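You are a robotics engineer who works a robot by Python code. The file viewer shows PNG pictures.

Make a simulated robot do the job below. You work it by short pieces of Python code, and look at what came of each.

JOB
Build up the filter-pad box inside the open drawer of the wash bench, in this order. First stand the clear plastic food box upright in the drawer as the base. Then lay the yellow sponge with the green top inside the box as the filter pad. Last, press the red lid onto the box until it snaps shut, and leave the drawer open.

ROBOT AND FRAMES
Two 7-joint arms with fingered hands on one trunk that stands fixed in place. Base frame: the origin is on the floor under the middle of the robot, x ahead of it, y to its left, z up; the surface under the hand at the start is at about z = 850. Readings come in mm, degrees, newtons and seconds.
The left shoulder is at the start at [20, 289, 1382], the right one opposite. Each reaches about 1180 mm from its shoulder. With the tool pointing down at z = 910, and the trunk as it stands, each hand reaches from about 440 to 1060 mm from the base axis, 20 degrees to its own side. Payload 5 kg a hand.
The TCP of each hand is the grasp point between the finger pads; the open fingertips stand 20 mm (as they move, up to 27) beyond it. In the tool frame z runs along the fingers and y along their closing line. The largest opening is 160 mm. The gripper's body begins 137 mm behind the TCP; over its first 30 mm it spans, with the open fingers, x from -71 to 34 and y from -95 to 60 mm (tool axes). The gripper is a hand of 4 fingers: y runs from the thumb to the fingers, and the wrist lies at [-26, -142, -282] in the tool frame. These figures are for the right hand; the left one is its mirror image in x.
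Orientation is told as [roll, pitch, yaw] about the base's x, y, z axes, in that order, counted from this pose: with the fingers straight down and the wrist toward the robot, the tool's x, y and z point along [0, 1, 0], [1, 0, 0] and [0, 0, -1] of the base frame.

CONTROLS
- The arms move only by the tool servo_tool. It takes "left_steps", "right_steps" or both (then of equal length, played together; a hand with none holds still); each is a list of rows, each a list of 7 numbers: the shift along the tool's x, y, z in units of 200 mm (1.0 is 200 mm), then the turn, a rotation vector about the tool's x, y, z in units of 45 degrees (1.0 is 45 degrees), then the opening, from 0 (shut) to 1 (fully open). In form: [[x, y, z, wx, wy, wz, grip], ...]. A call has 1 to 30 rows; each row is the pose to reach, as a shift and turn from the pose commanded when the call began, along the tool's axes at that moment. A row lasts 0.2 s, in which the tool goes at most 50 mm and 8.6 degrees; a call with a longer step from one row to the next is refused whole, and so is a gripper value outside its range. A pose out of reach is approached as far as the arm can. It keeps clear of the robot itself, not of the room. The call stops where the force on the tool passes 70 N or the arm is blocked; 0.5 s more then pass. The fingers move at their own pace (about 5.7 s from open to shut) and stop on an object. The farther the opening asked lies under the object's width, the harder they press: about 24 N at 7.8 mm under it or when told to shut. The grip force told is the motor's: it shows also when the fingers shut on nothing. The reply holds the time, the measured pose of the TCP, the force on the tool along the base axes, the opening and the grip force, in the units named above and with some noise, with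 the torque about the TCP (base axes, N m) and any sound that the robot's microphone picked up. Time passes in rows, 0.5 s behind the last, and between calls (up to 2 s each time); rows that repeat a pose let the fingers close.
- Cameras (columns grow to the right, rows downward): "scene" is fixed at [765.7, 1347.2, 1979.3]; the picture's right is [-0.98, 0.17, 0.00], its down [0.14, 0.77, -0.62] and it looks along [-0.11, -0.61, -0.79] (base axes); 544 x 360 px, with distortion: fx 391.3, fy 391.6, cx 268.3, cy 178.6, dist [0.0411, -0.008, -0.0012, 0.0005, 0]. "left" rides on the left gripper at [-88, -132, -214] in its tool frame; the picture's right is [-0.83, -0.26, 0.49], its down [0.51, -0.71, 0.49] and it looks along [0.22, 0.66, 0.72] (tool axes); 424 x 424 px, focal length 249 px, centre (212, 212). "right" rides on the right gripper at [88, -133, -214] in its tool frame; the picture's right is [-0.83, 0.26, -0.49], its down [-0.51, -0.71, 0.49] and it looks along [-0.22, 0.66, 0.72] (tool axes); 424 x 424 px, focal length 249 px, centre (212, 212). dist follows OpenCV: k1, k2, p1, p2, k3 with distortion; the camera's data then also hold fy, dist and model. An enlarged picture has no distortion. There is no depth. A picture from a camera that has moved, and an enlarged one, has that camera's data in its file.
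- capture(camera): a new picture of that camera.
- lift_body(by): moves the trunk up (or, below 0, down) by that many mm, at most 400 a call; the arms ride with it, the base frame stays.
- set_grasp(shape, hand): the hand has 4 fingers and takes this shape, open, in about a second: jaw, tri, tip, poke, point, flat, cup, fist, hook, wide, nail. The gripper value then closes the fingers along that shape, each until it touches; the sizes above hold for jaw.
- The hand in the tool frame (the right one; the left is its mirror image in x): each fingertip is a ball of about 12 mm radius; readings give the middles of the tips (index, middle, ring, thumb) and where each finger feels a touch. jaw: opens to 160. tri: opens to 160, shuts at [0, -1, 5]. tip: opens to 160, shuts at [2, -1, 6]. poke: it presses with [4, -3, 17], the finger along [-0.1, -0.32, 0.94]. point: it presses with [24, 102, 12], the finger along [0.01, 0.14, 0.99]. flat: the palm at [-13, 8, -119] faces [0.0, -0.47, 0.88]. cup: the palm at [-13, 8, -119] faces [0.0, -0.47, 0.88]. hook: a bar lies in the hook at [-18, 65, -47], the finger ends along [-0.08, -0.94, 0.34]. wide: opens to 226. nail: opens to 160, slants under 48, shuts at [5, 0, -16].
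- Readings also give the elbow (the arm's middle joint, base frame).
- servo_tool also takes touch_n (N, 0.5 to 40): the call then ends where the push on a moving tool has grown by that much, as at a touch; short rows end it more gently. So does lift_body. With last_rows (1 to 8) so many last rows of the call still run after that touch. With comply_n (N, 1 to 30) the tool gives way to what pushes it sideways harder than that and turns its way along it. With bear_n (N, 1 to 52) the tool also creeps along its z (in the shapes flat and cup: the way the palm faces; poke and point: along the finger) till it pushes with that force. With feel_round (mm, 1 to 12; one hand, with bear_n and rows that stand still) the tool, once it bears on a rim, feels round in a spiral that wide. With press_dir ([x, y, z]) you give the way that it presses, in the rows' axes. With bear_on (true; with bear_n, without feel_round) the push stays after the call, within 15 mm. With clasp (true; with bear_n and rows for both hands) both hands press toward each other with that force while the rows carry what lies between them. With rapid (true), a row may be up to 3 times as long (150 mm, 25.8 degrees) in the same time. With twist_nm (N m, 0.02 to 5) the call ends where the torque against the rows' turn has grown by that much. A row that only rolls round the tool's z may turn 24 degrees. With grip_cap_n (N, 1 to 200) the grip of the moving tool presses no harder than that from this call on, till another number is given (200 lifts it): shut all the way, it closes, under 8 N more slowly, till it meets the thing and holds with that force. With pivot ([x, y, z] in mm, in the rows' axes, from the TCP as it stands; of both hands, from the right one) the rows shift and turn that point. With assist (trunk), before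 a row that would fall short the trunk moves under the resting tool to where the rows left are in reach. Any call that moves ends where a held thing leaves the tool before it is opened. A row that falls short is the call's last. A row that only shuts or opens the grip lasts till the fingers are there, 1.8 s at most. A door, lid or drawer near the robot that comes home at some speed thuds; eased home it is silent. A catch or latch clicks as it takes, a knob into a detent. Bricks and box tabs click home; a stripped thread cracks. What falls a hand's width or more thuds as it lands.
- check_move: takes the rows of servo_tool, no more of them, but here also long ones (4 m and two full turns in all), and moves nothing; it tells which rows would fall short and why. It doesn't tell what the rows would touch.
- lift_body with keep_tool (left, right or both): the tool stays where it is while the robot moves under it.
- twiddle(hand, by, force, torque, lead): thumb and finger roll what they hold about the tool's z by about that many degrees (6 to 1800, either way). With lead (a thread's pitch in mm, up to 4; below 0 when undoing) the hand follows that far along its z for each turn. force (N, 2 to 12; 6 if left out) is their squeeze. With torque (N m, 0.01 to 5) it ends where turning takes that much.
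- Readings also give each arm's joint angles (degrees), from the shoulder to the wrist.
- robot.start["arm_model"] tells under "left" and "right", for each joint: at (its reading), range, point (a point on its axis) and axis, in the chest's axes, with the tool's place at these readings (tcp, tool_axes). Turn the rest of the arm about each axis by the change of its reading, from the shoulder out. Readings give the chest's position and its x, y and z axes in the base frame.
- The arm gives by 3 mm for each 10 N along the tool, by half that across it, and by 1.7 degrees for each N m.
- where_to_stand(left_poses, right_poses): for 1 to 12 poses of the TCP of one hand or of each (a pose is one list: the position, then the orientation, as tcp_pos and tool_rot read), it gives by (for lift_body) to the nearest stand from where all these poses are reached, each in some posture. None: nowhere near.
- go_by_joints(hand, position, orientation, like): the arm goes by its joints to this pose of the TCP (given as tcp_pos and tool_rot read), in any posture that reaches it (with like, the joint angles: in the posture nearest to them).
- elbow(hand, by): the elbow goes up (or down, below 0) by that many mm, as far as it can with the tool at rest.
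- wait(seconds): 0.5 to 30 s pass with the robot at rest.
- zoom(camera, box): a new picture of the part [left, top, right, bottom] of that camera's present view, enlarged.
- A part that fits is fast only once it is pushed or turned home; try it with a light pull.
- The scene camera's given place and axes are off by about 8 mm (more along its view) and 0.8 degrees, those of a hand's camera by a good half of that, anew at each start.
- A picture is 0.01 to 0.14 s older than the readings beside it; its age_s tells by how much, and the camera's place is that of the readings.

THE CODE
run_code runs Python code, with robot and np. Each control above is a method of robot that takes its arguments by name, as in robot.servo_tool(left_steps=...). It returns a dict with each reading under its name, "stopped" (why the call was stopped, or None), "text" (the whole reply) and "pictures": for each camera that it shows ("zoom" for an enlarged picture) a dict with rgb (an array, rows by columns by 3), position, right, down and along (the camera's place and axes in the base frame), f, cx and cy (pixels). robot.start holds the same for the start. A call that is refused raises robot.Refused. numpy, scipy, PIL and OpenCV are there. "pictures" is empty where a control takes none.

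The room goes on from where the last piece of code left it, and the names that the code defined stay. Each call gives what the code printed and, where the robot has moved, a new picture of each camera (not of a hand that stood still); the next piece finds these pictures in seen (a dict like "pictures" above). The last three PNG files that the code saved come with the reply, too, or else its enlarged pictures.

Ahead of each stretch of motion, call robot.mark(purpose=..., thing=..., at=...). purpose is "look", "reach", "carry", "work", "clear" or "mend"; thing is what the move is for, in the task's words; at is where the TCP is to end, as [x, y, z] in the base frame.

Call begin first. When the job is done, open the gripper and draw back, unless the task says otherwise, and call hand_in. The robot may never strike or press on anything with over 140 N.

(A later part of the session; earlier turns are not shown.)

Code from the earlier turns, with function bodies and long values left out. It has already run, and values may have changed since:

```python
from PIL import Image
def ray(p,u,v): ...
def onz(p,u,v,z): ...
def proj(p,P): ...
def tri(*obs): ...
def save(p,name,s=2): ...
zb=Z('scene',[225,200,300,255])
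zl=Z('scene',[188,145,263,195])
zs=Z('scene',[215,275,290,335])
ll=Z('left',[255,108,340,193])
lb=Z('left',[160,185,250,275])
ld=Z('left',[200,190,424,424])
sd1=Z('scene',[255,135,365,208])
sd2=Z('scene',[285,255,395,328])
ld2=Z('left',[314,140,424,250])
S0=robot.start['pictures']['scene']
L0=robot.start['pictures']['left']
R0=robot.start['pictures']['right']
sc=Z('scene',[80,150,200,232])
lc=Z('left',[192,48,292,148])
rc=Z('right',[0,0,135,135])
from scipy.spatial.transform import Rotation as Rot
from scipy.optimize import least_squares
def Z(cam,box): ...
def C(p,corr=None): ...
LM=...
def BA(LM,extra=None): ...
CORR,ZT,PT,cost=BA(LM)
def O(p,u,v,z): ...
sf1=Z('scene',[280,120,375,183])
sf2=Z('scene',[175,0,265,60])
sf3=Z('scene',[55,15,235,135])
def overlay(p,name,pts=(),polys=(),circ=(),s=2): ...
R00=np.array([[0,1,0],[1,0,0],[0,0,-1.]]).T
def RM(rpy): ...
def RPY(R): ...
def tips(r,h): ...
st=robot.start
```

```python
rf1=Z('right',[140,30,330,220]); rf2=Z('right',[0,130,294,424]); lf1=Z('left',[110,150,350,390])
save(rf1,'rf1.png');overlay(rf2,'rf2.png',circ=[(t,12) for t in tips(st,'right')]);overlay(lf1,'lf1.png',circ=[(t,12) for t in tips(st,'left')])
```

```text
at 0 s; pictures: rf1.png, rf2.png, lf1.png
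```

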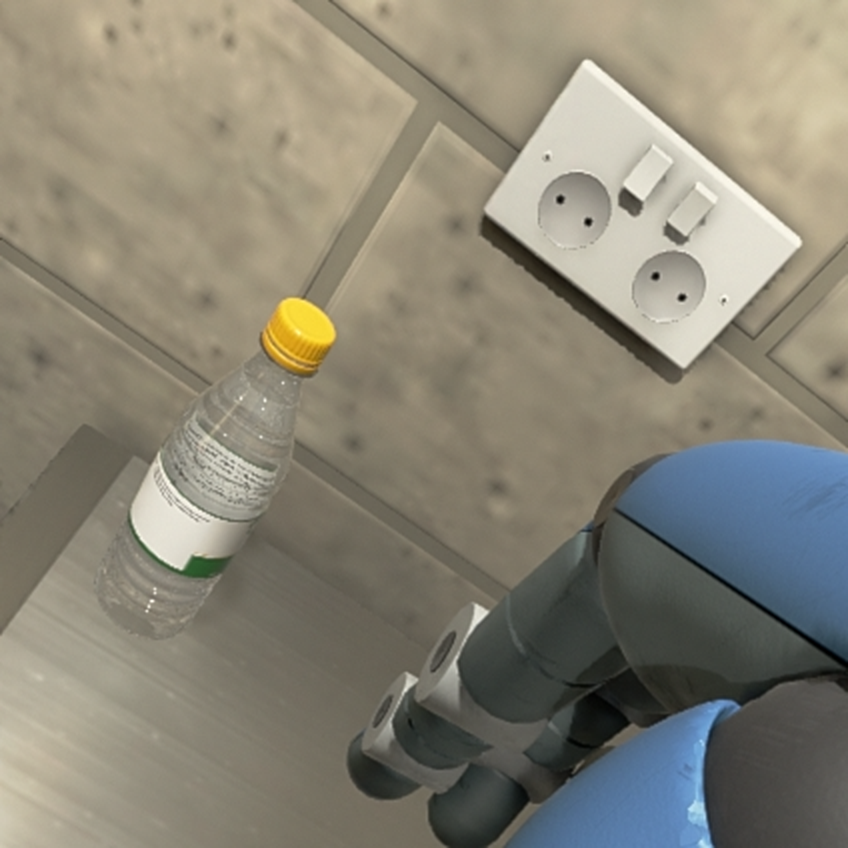

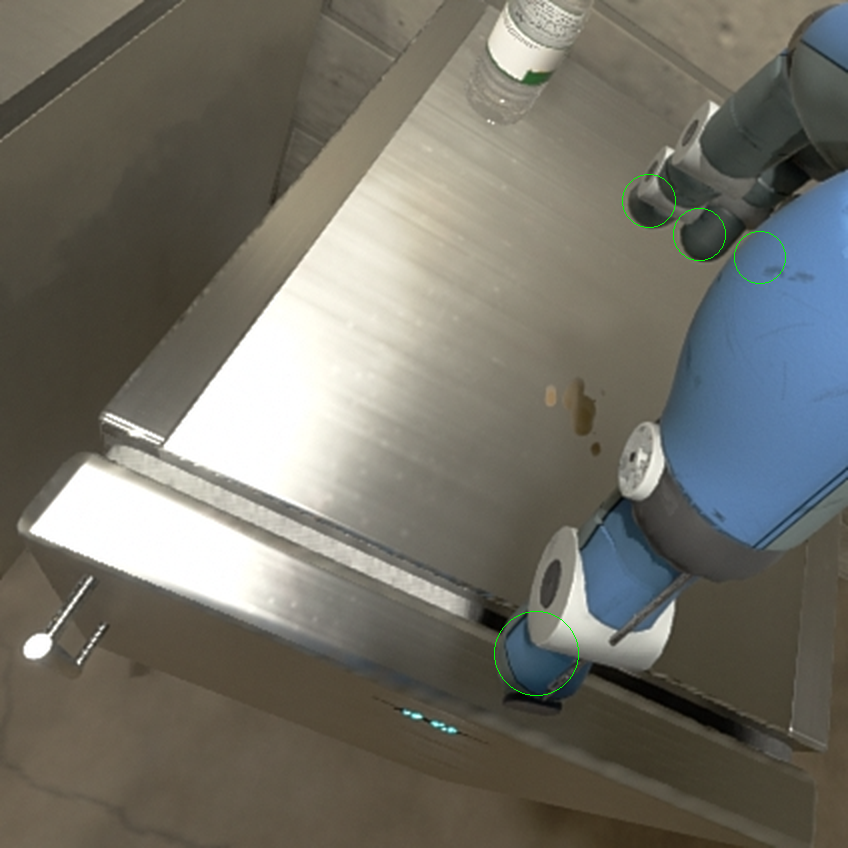

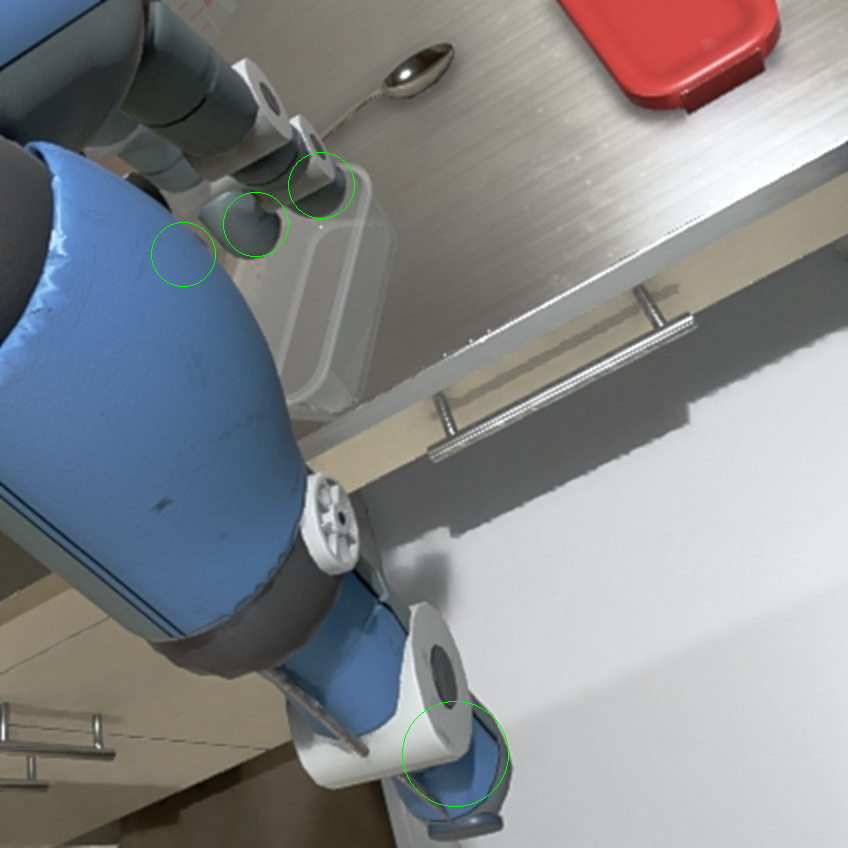

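```python
LM.update({
'cap':([(sf3,407,400),(rf1,307,319)],0),
'stain1':([(sf3,856,467),(rf2,551,396)],0),
'stain2':([(sf3,882,420),(rf2,596,449)],0),
'h1':([(sf3,141,257),(rf1,560,200)],0),
'h2':([(sf3,145,237),(rf1,588,222)],0),
'h3':([(sf3,154,191),(rf1,655,276)],0),
'h4':([(sf3,158,173),(rf1,682,297)],0),
})
TL=tips(st,'left');TR=tips(st,'right')
KN=[(sf1,932,404,TL[3],2),(sf1,238,652,TL[2],2),(sf2,864,476,TR[3],2),(sf2,274,561,TR[0],2),
    (rf2,652,204,TR[0],1.5),(rf2,704,238,TR[1],1.5),(lf1,316,188,TL[0],1.5),(lf1,251,228,TL[1],1.5)]
def extra(corr,zt):
    r=[]
    for p,u,v,X,sg in KN:
        o,d=ray(C(p,corr),u/2,v/2); r+=list(np.cross(X-o,d)/sg)
    return r
CORR,ZT,PT,cost=BA(LM,extra)
print({k:list(v.round(2)) for k,v in CORR.items()},ZT,cost);print(PT)
def rrect(cx,cy,yaw,L,W,r,z,n=8):
    pts=[]
    for k,(sx,sy) in enumerate([(1,1),(-1,1),(-1,-1),(1,-1)]):
        for a in np.linspace(k*90,k*90+90,n):
            pts.append([sx*(L/2-r)+r*np.cos(np.radians(a)),sy*(W/2-r)+r*np.sin(np.radians(a))])
    pts=np.array(pts);c,s=np.cos(np.radians(yaw)),np.sin(np.radians(yaw))
    return np.c_[cx+pts[:,0]*c-pts[:,1]*s,cy+pts[:,0]*s+pts[:,1]*c,np.full(len(pts),z)]
def sdf(P,cx,cy,yaw,L,W,r):
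    c,s=np.cos(np.radians(yaw)),np.sin(np.radians(yaw));dx=P[0]-cx;dy=P[1]-cy
    a=abs(dx*c+dy*s)-(L/2-r);b=abs(-dx*s+dy*c)-(W/2-r)
    return np.hypot(max(a,0),max(b,0))+min(max(a,b),0)-r
def fitrr(obs,x0,fix={}):
    names=['cx','cy','yaw','L','W','r','z'];free=[i for i,n in enumerate(names) if n not in fix]
    def full(x):
        f=np.array(x0,float);f[free]=x
        for n,v in fix.items(): f[names.index(n)]=v
        return f
    def res(x):
        f=full(x);return [sdf(O(p,u,v,f[6]),*f[:6]) for p,uv in obs for u,v in uv]
    s=least_squares(res,np.array(x0,float)[free]);return full(s.x),round(float(np.std(s.fun)),2)
rim_s=[(340,137),(420,152),(600,216),(780,277),(850,303),(890,345),(902,390),(890,440),(850,530),(815,590),(780,622),(720,638),(660,624),(450,548),(250,478),(190,451),(160,415),(151,375),(165,325),(235,195),(280,152)]
rim_l=[(450,103),(490,112),(515,145),(523,185),(500,280),(460,430),(420,600),(400,675),(370,718),(330,744),(300,753)]
B,e=fitrr([(zb,rim_s),(lb,rim_l)],[710,750,-30,170,105,25,975]);print('rim',B,e)
bot_s=[(225,525),(250,550),(300,570),(450,622),(660,682),(720,692),(770,680),(795,650)]
bot_l=[(586,310),(575,390),(540,540),(505,700),(490,738),(460,770),(420,792),(330,790)]
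Bb,e=fitrr([(zb,bot_s),(lb,bot_l)],[710,750,-30,150,85,20,912]);print('bottom',Bb,e)
overlay(zb,'zb.png',polys=[rrect(*B),rrect(*Bb)]);overlay(lb,'lb.png',polys=[rrect(*B),rrect(*Bb)])
sp=[(365,119),(470,107),(585,95),(612,103),(623,128),(640,300),(654,480),(648,500),(625,510),(500,521),(390,531),(368,523),(358,500),(348,330),(339,155),(345,130)]
for h in (25,30,35,40): print('sponge',fitrr([(zs,sp)],[780,950,90,110,70,8,940],{'z':ZT+h}))
print('sponge bottom',O(zs,400,577,ZT),O(zs,630,553,ZT))
```

```text
{'scene': [np.float64(-5.04), np.float64(-1.94), np.float64(9.65), np.float64(-0.27), np.float64(-0.56), np.float64(-0.02)], 'left': [np.float64(1.1), np.float64(-0.3), np.float64(2.95), np.float64(0.06), np.float64(-0.2), np.float64(-0.5)], 'right': [np.float64(-1.77), np.float64(0.1), np.float64(-5.9), np.float64(-0.01), np.float64(0.01), np.float64(-0.19)]} 912.5534601095901 8.62054229451972
{'c1': array([908.7, 433.8, 912.7]), 'c2': array([908.8, 510. , 912.5]), 'c3': array([1037. ,  510. ,  912.6]), 'c4': array([1036.7,  433.5,  912.6]), 'bb': array([1252. ,  351.6,  912.4]), 'bf': array([629.9, 352.5, 912.5]), 'st': array([1100.9,  432.1,  986.6]), 'ink': array([1123.8,  563.9,  915.5]), 'tab1': array([696.6, 496.4, 912.5]), 'tab2': array([696.5, 496.2, 934. ]), 'cap': array([1101.7,  121.3, 1069.1]), 'stain1': array([854.9, -34.8, 852.5]), 'stain2': array([832.8, -83.5, 853.4]), 'h1': array([1242.6,   42.5, 1133.4]), 'h2': array([1242.3,   23.4, 1133.9]), 'h3': array([1242.4,  -23.8, 1134.1]), 'h4': array([1242.2,  -42.9, 1134.3])}
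rim [698.3 749.8 -31.3 163.8  92.9  27.4 968. ] 0.51
bottom [698.9 748.8 -29.6 147.7  75.3  25.5 915.5] 0.58
sponge (array([764.8, 945. ,  86.2,  95. ,  65.2,   7.3, 937.6]), 0.25)
sponge (array([764.8, 946.9,  86.2,  94.5,  64.9,   7.2, 942.6]), 0.25)
sponge (array([764.9, 948.8,  86.2,  94.1,  64.5,   7.2, 947.6]), 0.25)
sponge (array([764.9, 950.7,  86.2,  93.6,  64.2,   7.1, 952.6]), 0.25)
sponge bottom [793.5 992.1 912.6] [742.5 995.6 912.6]
at 0 s; pictures: zb.png, lb.png
```

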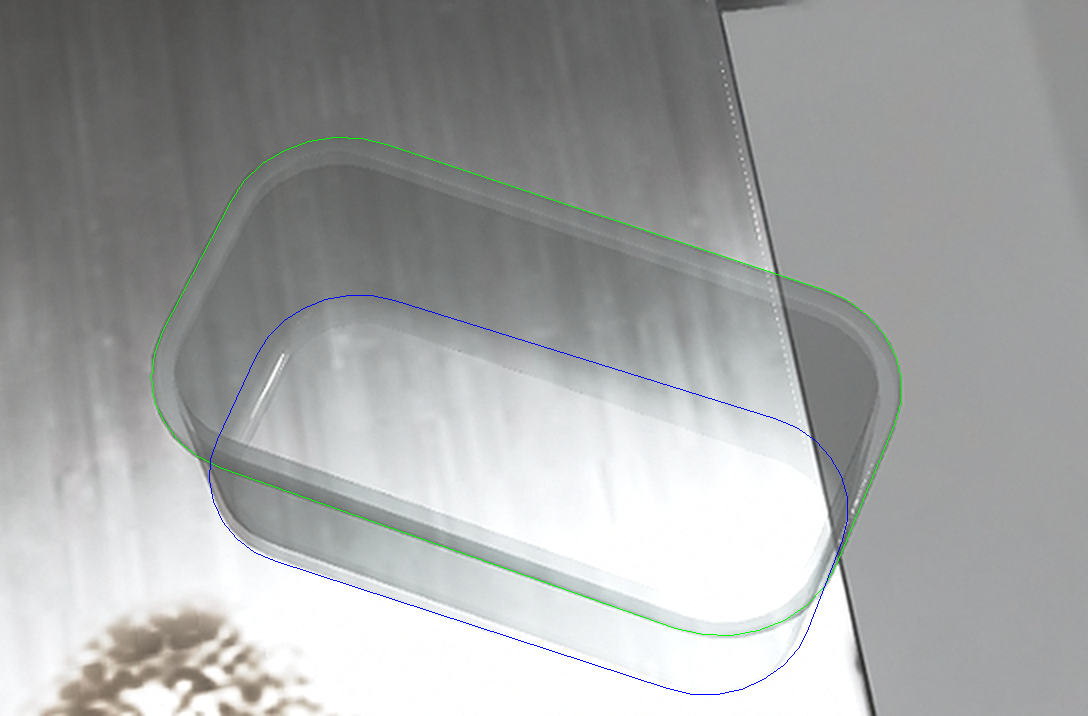

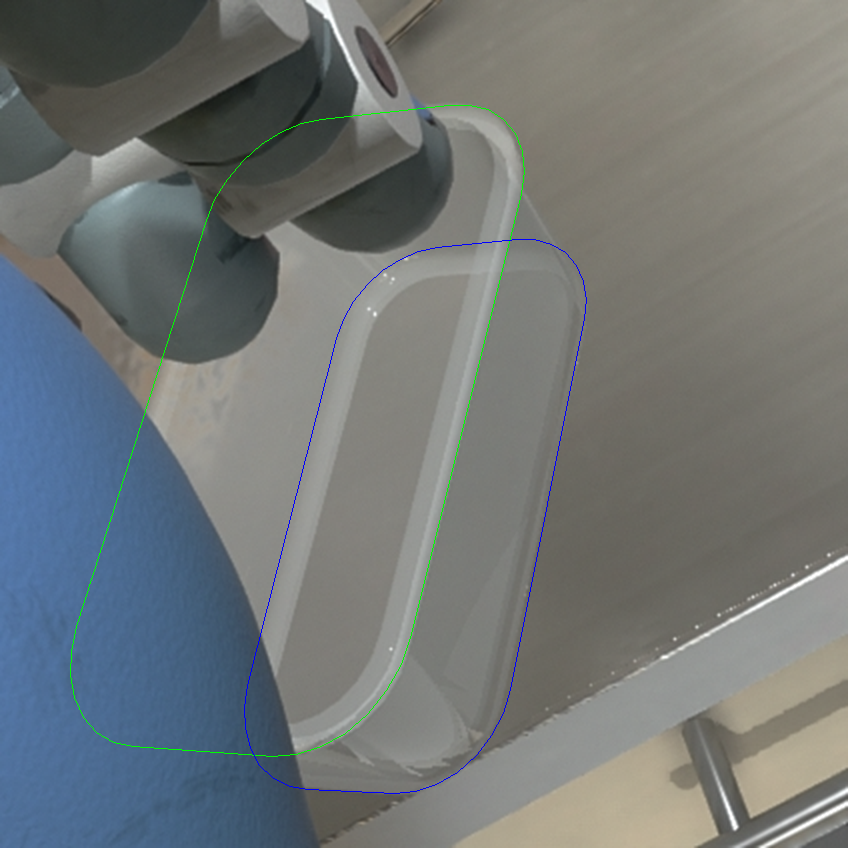

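```python
from scipy.optimize import brentq
zw=brentq(lambda z:O(sd1,187,527,z)[1]-O(ld2,520,848,z)[1],600,800)
zf=brentq(lambda z:O(sd1,213,631,z)[1]-O(ld2,442,845,z)[1],500,800)
print('wall top',zw,'floor',zf)
print('inner corners',O(sd1,784,444,zw),O(sd1,764,553,zf),O(sd2,868,351,zw),O(sd2,140,476,zw))
xf=O(sd1,806,419,zw)[0]; zfr=brentq(lambda z:O(sd1,797,315,z)[0]-xf,600,900);print('front top',O(sd1,797,315,zfr),O(sd2,968,432,zfr))
for z in (790,810,830,850): print('handle',O(ld,152,323,z),O(ld,424,182,z),'foot',O(ld,160,262,z),O(ld,367,152,z))
lid_s=[(170,300),(190,255),(250,213),(450,182),(740,145),(800,150),(850,180),(872,220),(893,350),(885,395),(830,443),(600,478),(330,520),(270,518),(210,490),(180,445)]
lid_l=[(90,345),(100,295),(150,245),(330,137),(400,122),(460,140),(600,275),(725,395),(752,450),(735,510),(440,687),(380,690),(325,672),(200,510),(105,385)]
Ld,e=fitrr([(zl,lid_s),(ll,lid_l)],[780,468,0,170,98,28,934]);print('lid',Ld,e)
print('tab',O(ll,497,744,ZT),O(ll,716,620,ZT),O(zl,191,520,ZT),O(zl,901,422,ZT))
Ld2,e=fitrr([(zl,[(205,520),(250,550),(300,560),(550,527),(790,494),(850,472),(890,432)]),(ll,[(330,700),(380,730),(440,732),(480,720),(720,580),(750,540),(760,495)])],Ld,{'L':Ld[3],'W':Ld[4],'r':Ld[5]});print('skirt bottom',Ld2,e)
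overlay(zl,'zl.png',polys=[rrect(*Ld),rrect(*Ld2)]);overlay(ll,'ll.png',polys=[rrect(*Ld),rrect(*Ld2)])
print(robot.where_to_stand(left_poses=[[698,750,959,0,0,59],[480,640,665,0,0,0],[765,946,935,0,0,86],[480,640,645,0,0,90],[782,468,932,0,0,90],[480,640,685,0,0,0]])['text'])
```

```text
wall top 700.4896788196108 floor 622.4965094766576
inner corners [348.  417.4 700.5] [346.7 417.1 622.5] [347.6 891.6 700.5] [601.2 891.6 700.5]
front top [335.4 376.7 733.7] [335.4 935.2 733.7]
handle [638.6 757.7 790. ] [639.2 550.5 790. ] foot [678.1 736.9 790. ] [678.1 571.6 790. ]
handle [628.7 751.2 810. ] [629.2 551.5 810. ] foot [666.7 731.2 810. ] [666.8 571.8 810. ]
handle [618.7 744.8 830. ] [619.2 552.4 830. ] foot [655.4 725.5 830. ] [655.4 572.  830. ]
handle [608.7 738.4 850. ] [609.2 553.3 850. ] foot [644.  719.8 850. ] [644.  572.1 850. ]
lid [781.4 471.8   0.1 170.4  97.5  29.5 936.9] 0.48
tab [696.6 496.4 912.6] [696.3 447.3 912.6] [867.8 496.5 912.6] [696.7 496.4 912.6]
skirt bottom [781.5 471.9   0.  170.4  97.5  29.5 921.8] 0.26
by: None
at 0 s; pictures: scene, zl.png, ll.png
```

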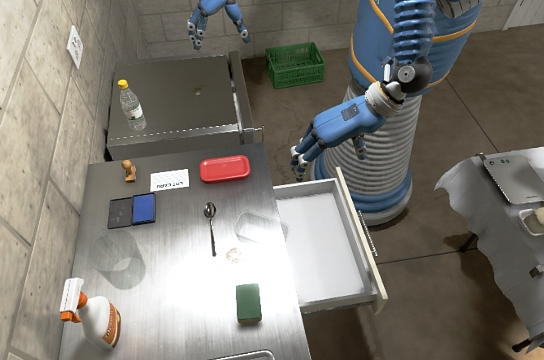

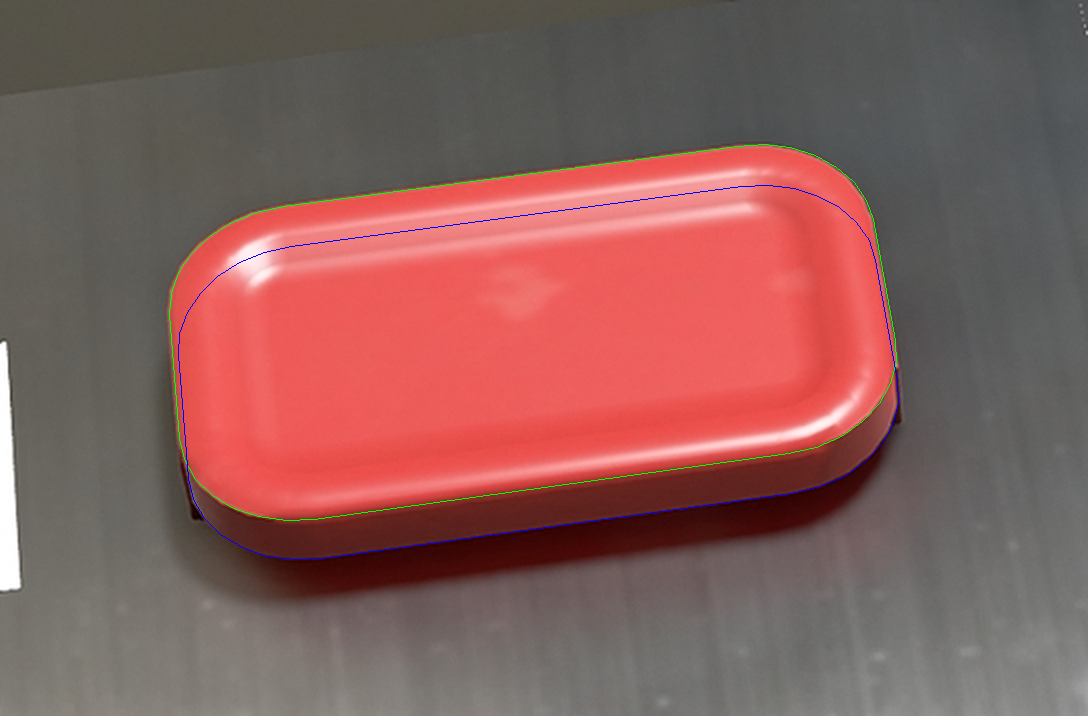

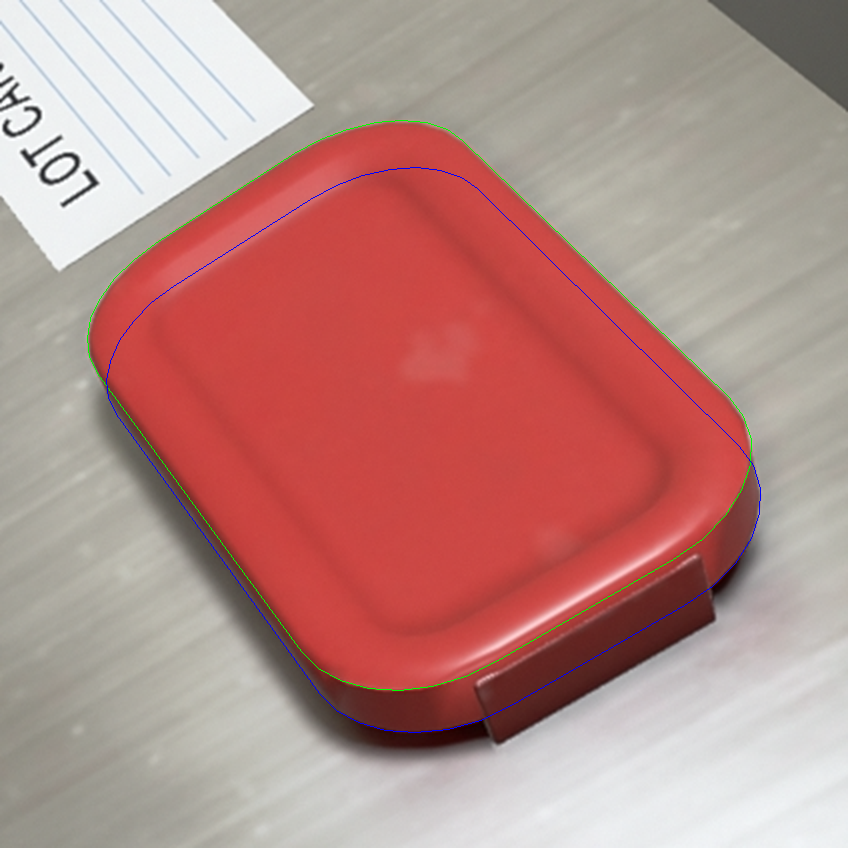

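```python
for P in [[698,750,959,0,0,59],[480,640,665,0,0,0],[765,946,935,0,0,86],[765,946,935,0,0,-4],[765,946,935,0,0,-94],[480,640,645,0,0,90],[480,640,645,0,0,-90],[782,468,932,0,0,90],[782,468,932,0,0,-90],[480,640,685,0,0,0]]:
    print(P,robot.where_to_stand(left_poses=[P])['text'])
def rows_from(p0,R0,poses):
    out=[]
    for p,R,g in poses:
        out.append(list(R0.T@(np.array(p,float)-p0)/200)+list(np.degrees(Rot.from_matrix(R0.T@R).as_rotvec())/45)+[float(np.clip(g/160,0,1))])
    return [[float(a) for a in r] for r in out]
p0=np.array(st['left_tcp_pos']);Rr=RM(st['left_tool_rot'])
def chk(poses,p0,Rr):
    r=robot.check_move(left_steps=rows_from(p0,Rr,[(P[:3],RM(P[3:6]),160) for P in poses]));print(r['text'])
chk([[698,750,1010,0,0,59],[698,750,959,0,0,59],[698,750,1010,0,0,59],[480,640,990,0,0,0],[480,640,665,0,0,0],[480,640,990,0,0,30],[765,946,1000,0,0,86],[765,946,935,0,0,86]],p0,Rr)
```

```text
[698, 750, 959, 0, 0, 59] by: 0.0
[480, 640, 665, 0, 0, 0] by: 0.0
[765, 946, 935, 0, 0, 86] by: None
[765, 946, 935, 0, 0, -4] by: None
[765, 946, 935, 0, 0, -94] by: None
[480, 640, 645, 0, 0, 90] by: 0.0
[480, 640, 645, 0, 0, -90] by: -300.0
[782, 468, 932, 0, 0, 90] by: -100.0
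[782, 468, 932, 0, 0, -90] by: None
[480, 640, 685, 0, 0, 0] by: 0.0
left hand would fall short: row 7, 8 (row 7: the arm is stretched; short by 17.0 mm and 2.0 degrees; no clear posture reaches the last pose from here; it does with the tool turned by [20.0, -23.0, 0.0] degrees about the base axes; with assist the robot looks for a place from which the rows are in reach)
left fingertips at the last pose, as now bent (base frame): [[781.0, 1035.0, 933.0], [751.0, 1038.0, 932.0], [723.0, 1041.0, 938.0], [758.0, 853.0, 935.0]]
at 0 s; pictures: scene
```

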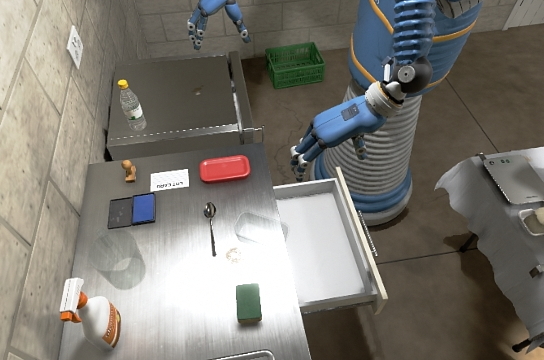

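```python
AM=st['arm_model'];CH=np.array(st['chest position']);CA=np.array(st['chest axes']).T
def rod(a,t):
    K=np.array([[0,-a[2],a[1]],[a[2],0,-a[0]],[-a[1],a[0],0]]);return np.eye(3)+np.sin(t)*K+(1-np.cos(t))*K@K
def FK(q,h='left',dz=0,full=False):
    m=AM[h];R=np.eye(3);t=np.zeros(3);pts=[];axs=[]
    for i in range(7):
        a=np.array(m['axis'][i]);a=a/np.linalg.norm(a);p=np.array(m['point'][i])
        pts.append(R@p+t);axs.append(R@a)
        Ri=rod(a,np.radians(q[i]-m['at'][i]));t=R@(p-Ri@p)+t;R=R@Ri
    o=CH+[0,0,dz]
    P=o+CA@(R@np.array(m['tcp'])+t);RR=CA@R@np.array(m['tool_axes']).T
    if full: return P,RR,np.array([o+CA@p for p in pts]),np.array([CA@a for a in axs])
    return P,RR
q0=np.array(st['left_joint angles']);print(FK(q0,full=True)[:3])
def IK(P,R,qs,h='left',dz=0,marg=3,it=80):
    rg=np.array(AM[h]['range']);q=np.array(qs,float)
    for k in range(it):
        p,r,pts,axs=FK(q,h,dz,True)
        e=np.r_[np.array(P)-p,300*Rot.from_matrix(R@r.T).as_rotvec()]
        if np.linalg.norm(e)<0.3:break
        J=np.vstack([np.cross(axs,p-pts).T,300*axs.T])
        for _ in range(2):
            dq=np.degrees(J.T@np.linalg.solve(J@J.T+200*np.eye(6),e))
            blk=((q<=rg[:,0]+marg)&(dq<0))|((q>=rg[:,1]-marg)&(dq>0))
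            if not blk.any():break
            J[:,blk]=0
        q=np.clip(q+dq*min(1,12/max(1e-9,abs(dq).max())),rg[:,0]+marg,rg[:,1]-marg)
    return q,round(float(np.linalg.norm(e)),1)
_,_,pts,axs=FK(q0,full=True)
sh=pts[1];el=pts[3];wr=pts[5];print(np.linalg.norm(el-sh),np.linalg.norm(wr-el),Rr.T@(wr-p0),Rr.T@axs[6])
for j4 in (2,10,20,30,40,50,60):
    q=q0.copy();q[3]=j4;pp=FK(q,full=True)[2];print(j4,np.linalg.norm(pp[5]-pp[1]))
WR=Rr.T@(wr-p0)
for dz in (0,-100,-150,-200):
  for lean in (0,10,15,20):
    Ra=RM([0,0,86])@Rot.from_rotvec([-np.radians(lean),0,0]).as_matrix();Rb=RM([0,0,86])@Rot.from_rotvec([0,-np.radians(lean),0]).as_matrix()
    print(dz,lean,[round(np.linalg.norm(np.array([765,946,935])+R_@WR-sh-[0,0,dz])) for R_ in (Ra,Rb)],RPY(Ra),RPY(Rb))
```

```text
(array([ 481. ,  660.5, 1149.5]), array([[-0.,  1.,  0.],
       [ 1.,  0.,  0.],
       [ 0.,  0., -1.]]), array([[  20.2,  208.5, 1381.4],
       [  20.2,  289.3, 1381.3],
       [  94.8,  314.9, 1489.9],
       [ 281.6,  402.8, 1727.7],
       [ 314.9,  506.2, 1644.8],
       [ 336.6,  686.2, 1430.5],
       [ 370. ,  686.3, 1386.9]]))
448.5854003839655 414.29948075785603 [  20.6 -151.4 -287.6] [-0.  -0.6 -0.8]
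2 861.1789277342616
10 862.8690409480542
20 859.0802869785754
30 848.7638131369382
40 831.998537169472
50 808.9127502101869
60 779.6832027217802
0 0 [890, 890] [ 0.  0. 86.] [ 0.  0. 86.]
0 10 [867, 854] [  0. -10.  86.] [-10.  -0.  86.]
0 15 [859, 838] [ -0. -15.  86.] [-15.   0.  86.]
0 20 [853, 823] [  0. -20.  86.] [-20.   0.  86.]
-100 0 [877, 877] [ 0.  0. 86.] [ 0.  0. 86.]
-100 10 [851, 840] [  0. -10.  86.] [-10.  -0.  86.]
-100 15 [840, 823] [ -0. -15.  86.] [-15.   0.  86.]
-100 20 [832, 807] [  0. -20.  86.] [-20.   0.  86.]
-150 0 [876, 876] [ 0.  0. 86.] [ 0.  0. 86.]
-150 10 [847, 838] [  0. -10.  86.] [-10.  -0.  86.]
-150 15 [835, 820] [ -0. -15.  86.] [-15.   0.  86.]
-150 20 [825, 804] [  0. -20.  86.] [-20.   0.  86.]
-200 0 [876, 876] [ 0.  0. 86.] [ 0.  0. 86.]
-200 10 [846, 838] [  0. -10.  86.] [-10.  -0.  86.]
-200 15 [833, 820] [ -0. -15.  86.] [-15.   0.  86.]
-200 20 [822, 803] [  0. -20.  86.] [-20.   0.  86.]
at 0 s; pictures: none, as the robot has not moved
```

```python
rng=np.random.default_rng(0)
def sols(P,rpy,h='left',dz=0,n=40):
    rg=np.array(AM[h]['range']);out=[]
    for k in range(n):
        qs=np.array(AM[h]['at'])+rng.normal(0,35,7)
        q,e=IK(P,RM(rpy),np.clip(qs,rg[:,0]+3,rg[:,1]-3),h,dz,it=60)
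        if e<1: out.append((float(np.min(np.minimum(q-rg[:,0],rg[:,1]-q))),q,FK(q,h,dz,True)[2][3]))
    return sorted(out,key=lambda a:-a[0])
for name,P,rpy in [('lid',[781,472,934],[0,0,90]),('sponge',[765,946,938],[-8,-2,86]),('spdrop',[480,640,648],[-8,-2,90]),('boxdrop',[480,640,670],[0,0,0]),('box',[698,750,959],[0,0,59])]:
    for dz in (0,-100,-160,-220):
        s=sols(P,rpy,dz=dz);a=[x for x in s if x[1][5]>0 and x[1][6]>0]
        print(name,dz,len(s),len(a),(round(a[0][0]),a[0][1],a[0][2]) if a else None)
```

```text
lid 0 36 0 None
lid -100 39 0 None
lid -160 36 0 None
lid -220 35 0 None
sponge 0 27 0 None
sponge -100 18 0 None
sponge -160 24 0 None
sponge -220 23 0 None
spdrop 0 38 33 (50, array([87.7, 30.8,  5.1, 93.6, 47.6, 46.3, 14.8]), array([ 404.3,  515.5, 1331.7]))
spdrop -100 37 31 (38, array([102.6,  30.7,  -2. , 106.3,  48.5,  46.7,  14.3]), array([ 402.6,  518.4, 1331.4]))
spdrop -160 39 33 (31, array([111.9,  32.7,  -4.1, 112.6,  50.2,  48.3,   9.8]), array([ 381.2,  532.9, 1328.9]))
spdrop -220 40 33 (26, array([112.2,   3.5, -25.9, 117.9,  37.9,  23.6,  44.7]), array([ 444.4,  331.7, 1300.9]))
boxdrop 0 40 22 (53, array([ 89.7,  34.1, -17.3,  90.8, -47.6,  49.4,  18.3]), array([ 384.7,  548.4, 1346.3]))
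boxdrop -100 40 32 (41, array([ 96.6,  20.5, -35.2, 102.5, -47.2,  60.9,  31.1]), array([ 432.8,  464.3, 1300.9]))
boxdrop -160 40 28 (36, array([114. ,  31.8, -31. , 108.1, -55. ,  47.4,  20.1]), array([ 370.9,  540.1, 1345.2]))
boxdrop -220 40 36 (31, array([114.6,  20.5, -41.2, 112.6, -57.4,  56.3,  31.6]), array([ 404.6,  467.2, 1309. ]))
box 0 40 12 (22, array([102.9,   0.4, -52.5,  82.1, -90.1,  21.1, 149.9]), array([ 460.6,  320.2, 1460.9]))
box -100 39 16 (16, array([107.7,  -3.8, -60.9,  85. , -96.6,  29.9, 156.3]), array([ 452.4,  290.2, 1401.5]))
box -160 40 23 (14, array([104. ,  -7.8, -74.1,  85.2, -92.2,  42.3, 158.3]), array([ 456.8,  261.8, 1320.4]))
box -220 40 26 (12, array([100. ,  -9.2, -87.1,  84.3, -88.3,  54.3, 160.4]), array([ 460.7,  252. , 1237.3]))
at 0 s; pictures: none, as the robot has not moved
```

```python
for name,P,rpy in [('lid',[781,472,934],[0,0,90]),('sponge',[765,946,938],[-8,-2,86]),('box',[698,750,959],[0,0,59])]:
    for dz in (0,-100,-180):
        s=sols(P,rpy,dz=dz);print(name,dz)
        for x in s[::max(1,len(s)//5)]: print('   ',round(x[0]),x[1],x[2])
seq=[[698,750,1010,0,0,59],[698,750,959,0,0,59],[698,750,1000,0,0,59],[480,660,990,0,0,30],[480,640,670,0,0,0],[480,660,980,0,0,30],[765,946,990,-15,-2,86],[765,946,938,-15,-2,86],[765,946,980,-15,-2,86],[480,700,980,-15,-2,88],[480,640,648,-15,-2,90],[480,600,980,0,0,90],[781,472,980,0,0,90],[781,472,934,0,0,90]]
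chk(seq,p0,Rr)
```

```text
lid 0
    31 [109.4   8.    7.   67.5 -59.6 -56.5 125.8] [ 449.9  347.5 1496.1]
    28 [109.7   4.8   1.9  67.5 -53.4 -53.6 123.5] [ 451.6  325.6 1498.8]
    19 [108.9  -3.5 -11.4  67.5 -35.2 -47.3 115.1] [ 453.8  268.6 1494.3]
    12 [106.6 -10.9 -24.   67.5 -15.9 -43.7 104.5] [ 452.7  218.5 1477. ]
    7 [103.4 -16.4 -34.8  67.5   1.1 -42.8  94.6] [ 449.5  181.8 1454.2]
lid -100
    37 [112.5  24.7  34.6  71.6  95.7  78.2 -52.1] [ 414.1  458.  1414. ]
    28 [119.2   5.4   2.4  71.6 -51.6 -57.9 119.1] [ 425.9  330.  1468.2]
    25 [119.2   1.9  -2.8  71.6 135.   55.  -63.9] [ 427.4  305.6 1468.9]
    20 [118.5  -3.5 -10.8  71.6 -34.  -51.3 110.5] [ 429.   268.7 1464.8]
    7 [113.3 -16.5 -32.4  71.6  -1.4 -46.7  91.4] [ 430.4  180.1 1426.2]
    5 [112.3 -17.9 -35.3  71.6   2.9 -46.7  88.8] [ 430.3  170.6 1418.8]
lid -180
    29 [125.7   5.8   2.8  72.3 -49.8 -62.4 114.7] [ 401.8  332.6 1433.1]
    29 [125.7   5.6   2.6  72.3 -49.5 -62.2 114.6] [ 401.8  331.5 1433.3]
    24 [125.6   0.5  -4.8  72.3 -40.2 -58.4 110.1] [ 403.8  296.3 1433.8]
    12 [122.7 -11.2 -22.8  72.3 -15.1 -52.3  96. ] [ 408.7  215.2 1413.1]
    8 [120.6 -15.5 -30.2  72.4  -4.6 -51.3  89.6] [ 410.4  186.6 1397.3]
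    4 [118.5 -18.5 -36.   72.3   3.6 -51.3  84.6] [ 411.9  166.6 1382.2]
sponge 0
    19 [ 83.5  28.9 -50.1  21.   27.7 -40.1  59.1] [ 393.8  528.9 1316.5]
    19 [ 87.8  38.7   9.1  20.8 -46.5 -42.   75.9] [ 371.3  564.4 1333.7]
    19 [ 87.4  34.2 -16.4  20.7 -16.  -39.5  69.5] [ 382.8  548.6 1331.6]
    19 [ 87.8  38.5   8.3  20.7 -45.5 -41.9  75.7] [ 371.7  563.8 1333.3]
    19 [ 87.8  37.9   4.7  20.7 -41.4 -41.5  75. ] [ 373.4  561.7 1333.4]
sponge -100
    31 [102.4  44.8  22.2  33.3 -72.1 -48.5  81.6] [ 345.8  595.3 1320.3]
    31 [102.5  32.7 -21.6  33.2 -18.9 -39.1  68.2] [ 388.1  541.4 1329.7]
    31 [ 98.1  26.8 -44.2  33.2  15.2 -38.9  56.1] [ 408.3  512.2 1311.3]
    31 [102.9  43.7  17.7  33.1 -67.4 -47.4  80.8] [ 350.   590.5 1323. ]
    31 [102.7  33.3 -19.3  33.1 -22.1 -39.4  69.2] [ 385.9  544.4 1330.2]
    31 [ 91.   22.5 -68.5  33.1  50.2 -43.4  45.5] [ 421.1  490.4 1275.8]
    31 [  87.    21.5  -80.7   33.1 -113.9   47.  -137.6] [ 422.9  485.1 1254.3]
sponge -180
    33 [104.5  25.2 -49.1  35.2  18.3 -42.9  51.9] [ 407.   503.3 1277.7]
    33 [109.3  30.6 -28.6  35.2 -12.4 -42.5  62.9] [ 385.8  530.9 1297.2]
    33 [111.2  34.4 -15.7  35.2 -30.6 -44.2  69. ] [ 371.2  550.  1301.5]
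    33 [ 98.1  21.8 -69.   35.1  46.7 -46.9  43.3] [ 421.3  485.  1246. ]
    33 [109.5  31.  -27.2  35.1 -14.3 -42.7  63.6] [ 384.3  533.  1297.5]
    33 [111.9  40.2   3.   35.1 -54.  -48.5  75.4] [ 351.2  576.5 1297.2]
box 0
    50 [ 120.3   54.1   19.    82.1 -110.1  -45.1   99.8] [ 270.9  645.1 1489.9]
    42 [118.   19.  -25.3  82.1 -59.3  -7.2  92. ] [ 404.1  448.9 1549.8]
    38 [115.9  15.2 -29.9  82.1 -17.1  -4.2  54.7] [ 417.5  423.2 1540.8]
    36 [114.7  13.3 -32.4  82.1  18.6  -4.2  21.4] [ 424.   410.1 1534.8]
    18 [ 109.7    6.7  -41.7   82.2 -105.1   11.3  154.4] [ 444.7  363.9 1505.5]
box -100
    41 [128.6  18.2 -27.   85.  -39.2 -12.6  67.7] [ 367.6  443.7 1519.4]
    40 [128.1  17.2 -28.1  85.  -33.6 -11.9  63.2] [ 371.5  437.1 1517.9]
    37 [126.1  13.9 -32.   85.   -9.8 -10.3  43.2] [ 384.7  414.5 1510.9]
    16 [106.4  -4.5 -62.8  85.  -94.7  31.5 156. ] [ 454.8  285.2 1392.4]
    13 [ 113.    -0.3  -53.3   85.  -106.3   23.2  159.3] [ 440.   314.7 1437.3]
box -180
    36 [133.1  12.6 -33.6  85.   -7.6 -16.7  38.3] [ 355.3  405.8 1475.8]
    29 [141.1  29.2 -14.9  85.  -66.1 -29.2  79.2] [ 288.6  515.4 1480.7]
    13 [107.1  -7.4 -72.5  85.  -96.2  41.5 159.4] [ 451.2  264.6 1323.1]
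    12 [ 110.    -6.3  -68.5   85.  -100.1   38.2  160.2] [ 445.4  271.9 1343. ]
    8 [ 116.2   -3.4  -60.    85.  -110.5   31.1  163.6] [ 429.9  292.8 1383.8]
every row is in reach
left fingertips at the last pose, as now bent (base frame): [[792.0, 562.0, 931.0], [762.0, 563.0, 930.0], [733.0, 564.0, 936.0], [781.0, 378.0, 932.0]]
at 0 s; pictures: scene
```

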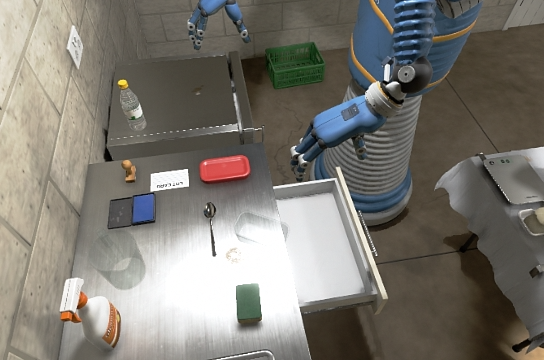

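```python
for a,b in [(-8,-2),(-10,-2),(-12,-2)]:
    seq=[[698,750,1010,0,0,59],[698,750,959,0,0,59],[698,750,1000,0,0,59],[480,660,990,0,0,30],[480,640,670,0,0,0],[480,660,980,0,0,30],[765,946,990,a,b,86],[765,946,938,a,b,86],[765,946,980,a,b,86],[480,700,980,a,b,88],[480,640,648,a,b,90],[480,600,980,0,0,90],[781,472,980,0,0,90],[781,472,934,0,0,90],[781,472,980,0,0,90],[480,600,980,0,0,45],[480,640,685,0,0,0]]
    print(a,b);chk(seq,p0,Rr)
```

```text
-8 -2
every row is in reach
left fingertips at the last pose, as now bent (base frame): [[571.0, 629.0, 682.0], [572.0, 659.0, 681.0], [573.0, 688.0, 687.0], [387.0, 640.0, 684.0]]
-10 -2
every row is in reach
left fingertips at the last pose, as now bent (base frame): [[571.0, 629.0, 682.0], [572.0, 659.0, 681.0], [573.0, 688.0, 687.0], [387.0, 640.0, 684.0]]
-12 -2
every row is in reach
left fingertips at the last pose, as now bent (base frame): [[571.0, 629.0, 682.0], [572.0, 659.0, 681.0], [573.0, 688.0, 687.0], [387.0, 640.0, 684.0]]
at 0 s; pictures: scene
```

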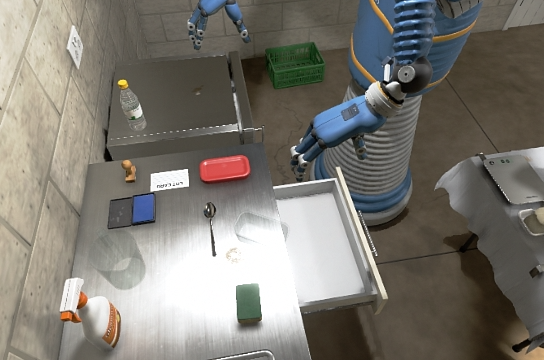

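```python
from scipy.ndimage import gaussian_filter1d
cur={'p':np.array(st['left_tcp_pos'],float),'R':RM(st['left_tool_rot']),'g':160.}
last=st
def plan(wps,v=36,w=6.5,blend=25,nmin=2,start=None):
    s0=start or cur
    W=[np.r_[s0['p'],RPY(s0['R']),s0['g']]]+[np.array(a,float) for a in wps]
    D=[W[0]]
    for a,b in zip(W[:-1],W[1:]):
        ang=np.degrees(Rot.from_matrix(RM(a[3:6]).T@RM(b[3:6])).magnitude())
        n=max(2,int(max(np.linalg.norm(b[:3]-a[:3]),ang*v/w)))
        D+=list(a+(b-a)*np.linspace(0,1,n+1)[1:,None])
    D=np.array(D)
    if len(wps)>1 and blend>0:
        k=len(D)-1;E=np.r_[2*D[0]-D[k:0:-1],D,2*D[-1]-D[-2::-1]]
        D=gaussian_filter1d(E,blend,axis=0,truncate=2.5)[k:2*k+1]
    ds=np.maximum(np.linalg.norm(np.diff(D[:,:3],axis=0),axis=1)/v,np.linalg.norm(np.diff(D[:,3:6],axis=0),axis=1)/w)+1e-9
    s=np.r_[0,np.cumsum(ds)];n=nmin
    while True:
        i=np.arange(n);prof=np.minimum(1,np.minimum((i+1)/3.5,(n-i)/4.5))
        if prof.sum()>=s[-1]:break
        n+=1
    ss=np.cumsum(prof)/prof.sum()*s[-1]
    return np.stack([np.interp(ss,s,D[:,j]) for j in range(7)],1)
def show(r):
    print(r['stopped'],'|',' ; '.join(l for l in r['text'].split('\n') if not l.startswith('right') and not l.startswith('chest axes') and not l.startswith('trunk')))
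def run(P,sync=False,**kw):
    global last
    rows=rows_from(cur['p'],cur['R'],[(a[:3],RM(a[3:6]),a[6]) for a in P])
    r=robot.servo_tool(left_steps=rows,**kw);last=r
    cur['g']=float(P[-1][6])
    if r['stopped'] or sync: cur['p']=np.array(r['left_tcp_pos'],float);cur['R']=RM(r['left_tool_rot'])
    else: cur['p']=np.array(P[-1][:3],float);cur['R']=RM(P[-1][3:6])
    show(r);return r
def dry(P):
    print(len(P),robot.check_move(left_steps=rows_from(cur['p'],cur['R'],[(a[:3],RM(a[3:6]),a[6]) for a in P]))['text'].split('\n')[0])
P=plan([[698.4,749.6,1005,0,0,58.8,125]]);dry(P)
robot.mark(purpose='reach',thing='clear plastic food box',at=[698,750,960])
r=robot.set_grasp(shape='tri',hand='left');show(r)
r=run(P)
a=Z('scene',[205,140,345,260]);b=Z('left',[110,160,330,380])
overlay(a,'a.png',polys=[rrect(*B)],circ=[(t,12) for t in tips(r,'left')]);overlay(b,'b.png',polys=[rrect(*B)],circ=[(t,12) for t in tips(r,'left')])
```

```text
13 every row is in reach
None | time_s: 0.9 ; left_tcp_pos: [487.8, 663.8, 1143.2] ; left_tool_rot: [-0.2, 0.1, -0.1] ; left_force: [-0.2, 0.0, -0.2] ; left_moment: [0.03, -0.01, 0.02] ; left_width: 157.6 ; left_grip_force: 0.0 ; left_shape: tri ; left_fingertips: [[-15.2, 91.9, 5.1], [16.3, 92.2, 5.4], [44.7, -11.0, -83.8], [0.3, -92.4, 2.7]] ; left_joint angles: [145.5, 10.9, -56.1, 116.9, -90.7, 49.0, 57.9] ; left_elbow: [284.4, 402.2, 1728.1] ; chest position: [9.9, 4.7, 1380.4]
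None | time_s: 5.0 ; left_tcp_pos: [698.4, 748.1, 1008.9] ; left_tool_rot: [0.1, -0.1, 58.9] ; left_force: [0.7, 0.3, 0.7] ; left_moment: [-0.03, 0.05, -0.02] ; left_width: 125.1 ; left_grip_force: 0.0 ; left_shape: tri ; left_fingertips: [[-14.8, 74.8, 6.3], [15.7, 75.0, 5.5], [45.0, -10.7, -87.9], [-0.2, -75.9, 5.3]] ; left_joint angles: [127.5, 22.7, -21.4, 86.7, -73.4, -13.9, 98.6] ; left_elbow: [361.1, 475.1, 1604.7] ; left joints allow a turn about the tool's z of: [30.0, -80.0] ; chest position: [12.3, 5.7, 1380.4]
at 5 s; pictures: scene, left, a.png, b.png
```

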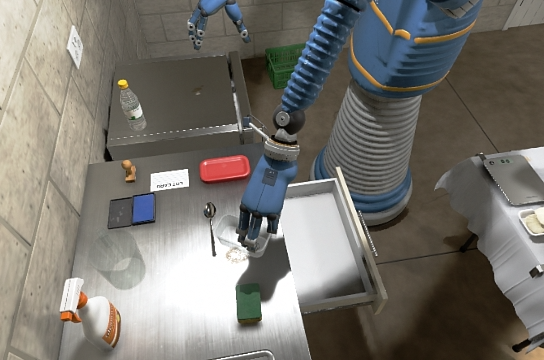

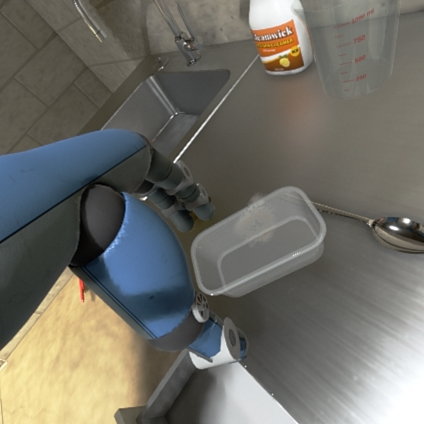

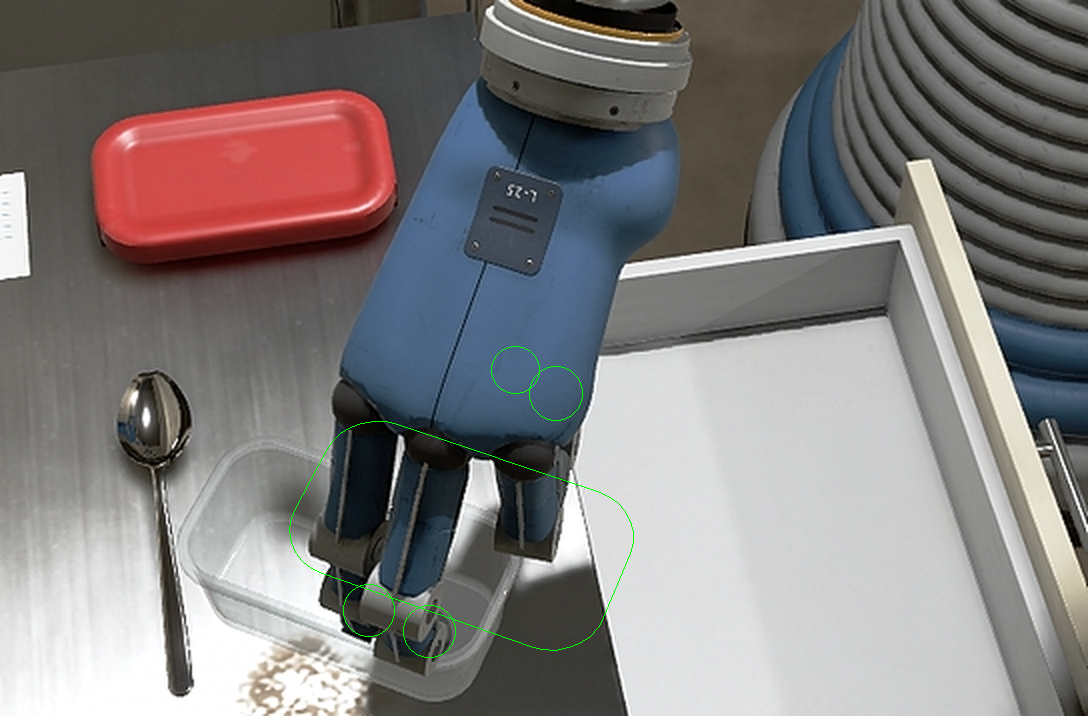

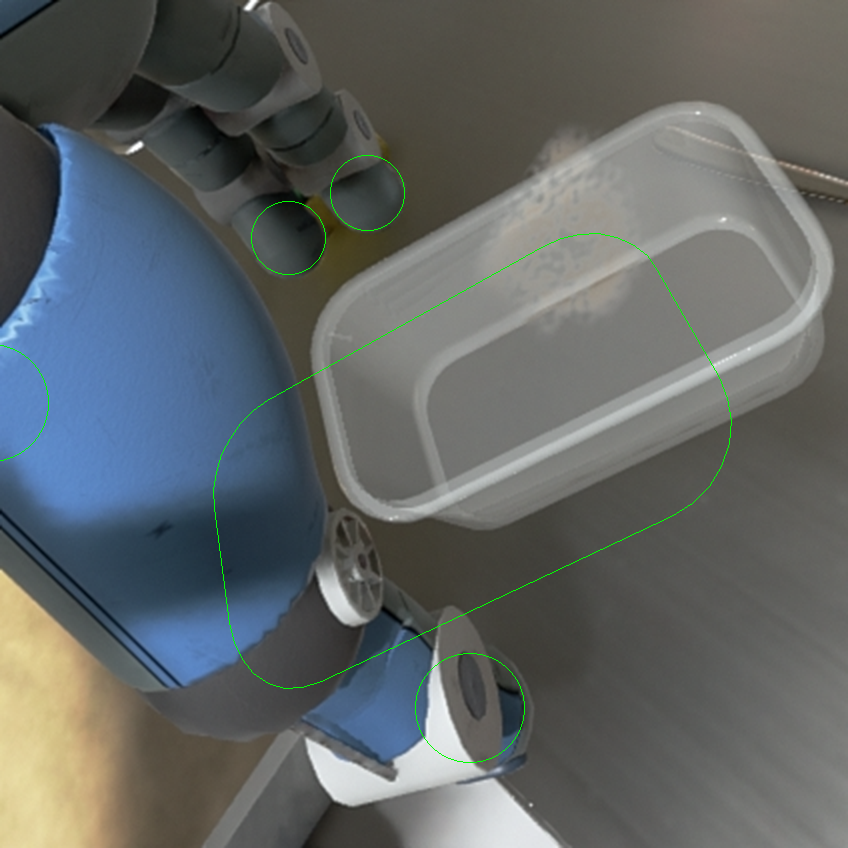

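```python
rim_b=[(695,101),(730,108),(760,140),(815,222),(833,265),(825,305),(790,337),(700,380),(560,449),(450,507),(400,522),(360,510),(335,470),(318,400),(312,345),(325,300),(360,270),(450,217),(560,160),(660,108)]
rim_a=[(290,440),(250,444),(215,470),(183,525),(180,560),(205,590),(300,628),(510,575),(490,620)]
B1,e=fitrr([(b,rim_b),(a,rim_a)],B+[50,0,0,0,0,0,0]);print(B1,e)
print(fitrr([(b,rim_b)],B1,{'z':968}))
a2=Z('scene',[205,200,295,270]);b2=Z('left',[170,150,350,330])
print(b['position'],b2['position'])
overlay(a2,'a.png',polys=[rrect(*B1)]);overlay(b2,'b.png',polys=[rrect(*B1)])
c=Z('scene',[180,140,410,340])
SP=np.array([764.8,946,86.2,95,65,7,940.5])
overlay(c,'c.png',polys=[rrect(*Ld),rrect(*SP),[[348,417.4,700.5],[600,417.4,700.5],[600,891.6,700.5],[347.6,891.6,700.5]]])
```

```text
[753.3 750.5 -32.2 161.2  93.1  26.8 968.1] 1.37
(array([752.2, 750.9, -32.6, 161.4,  92.3,  25.8, 968. ]), 0.62)
[ 704.8  588.4 1220.9] [ 704.8  588.4 1220.9]
at 5 s; pictures: a.png, b.png, c.png
```

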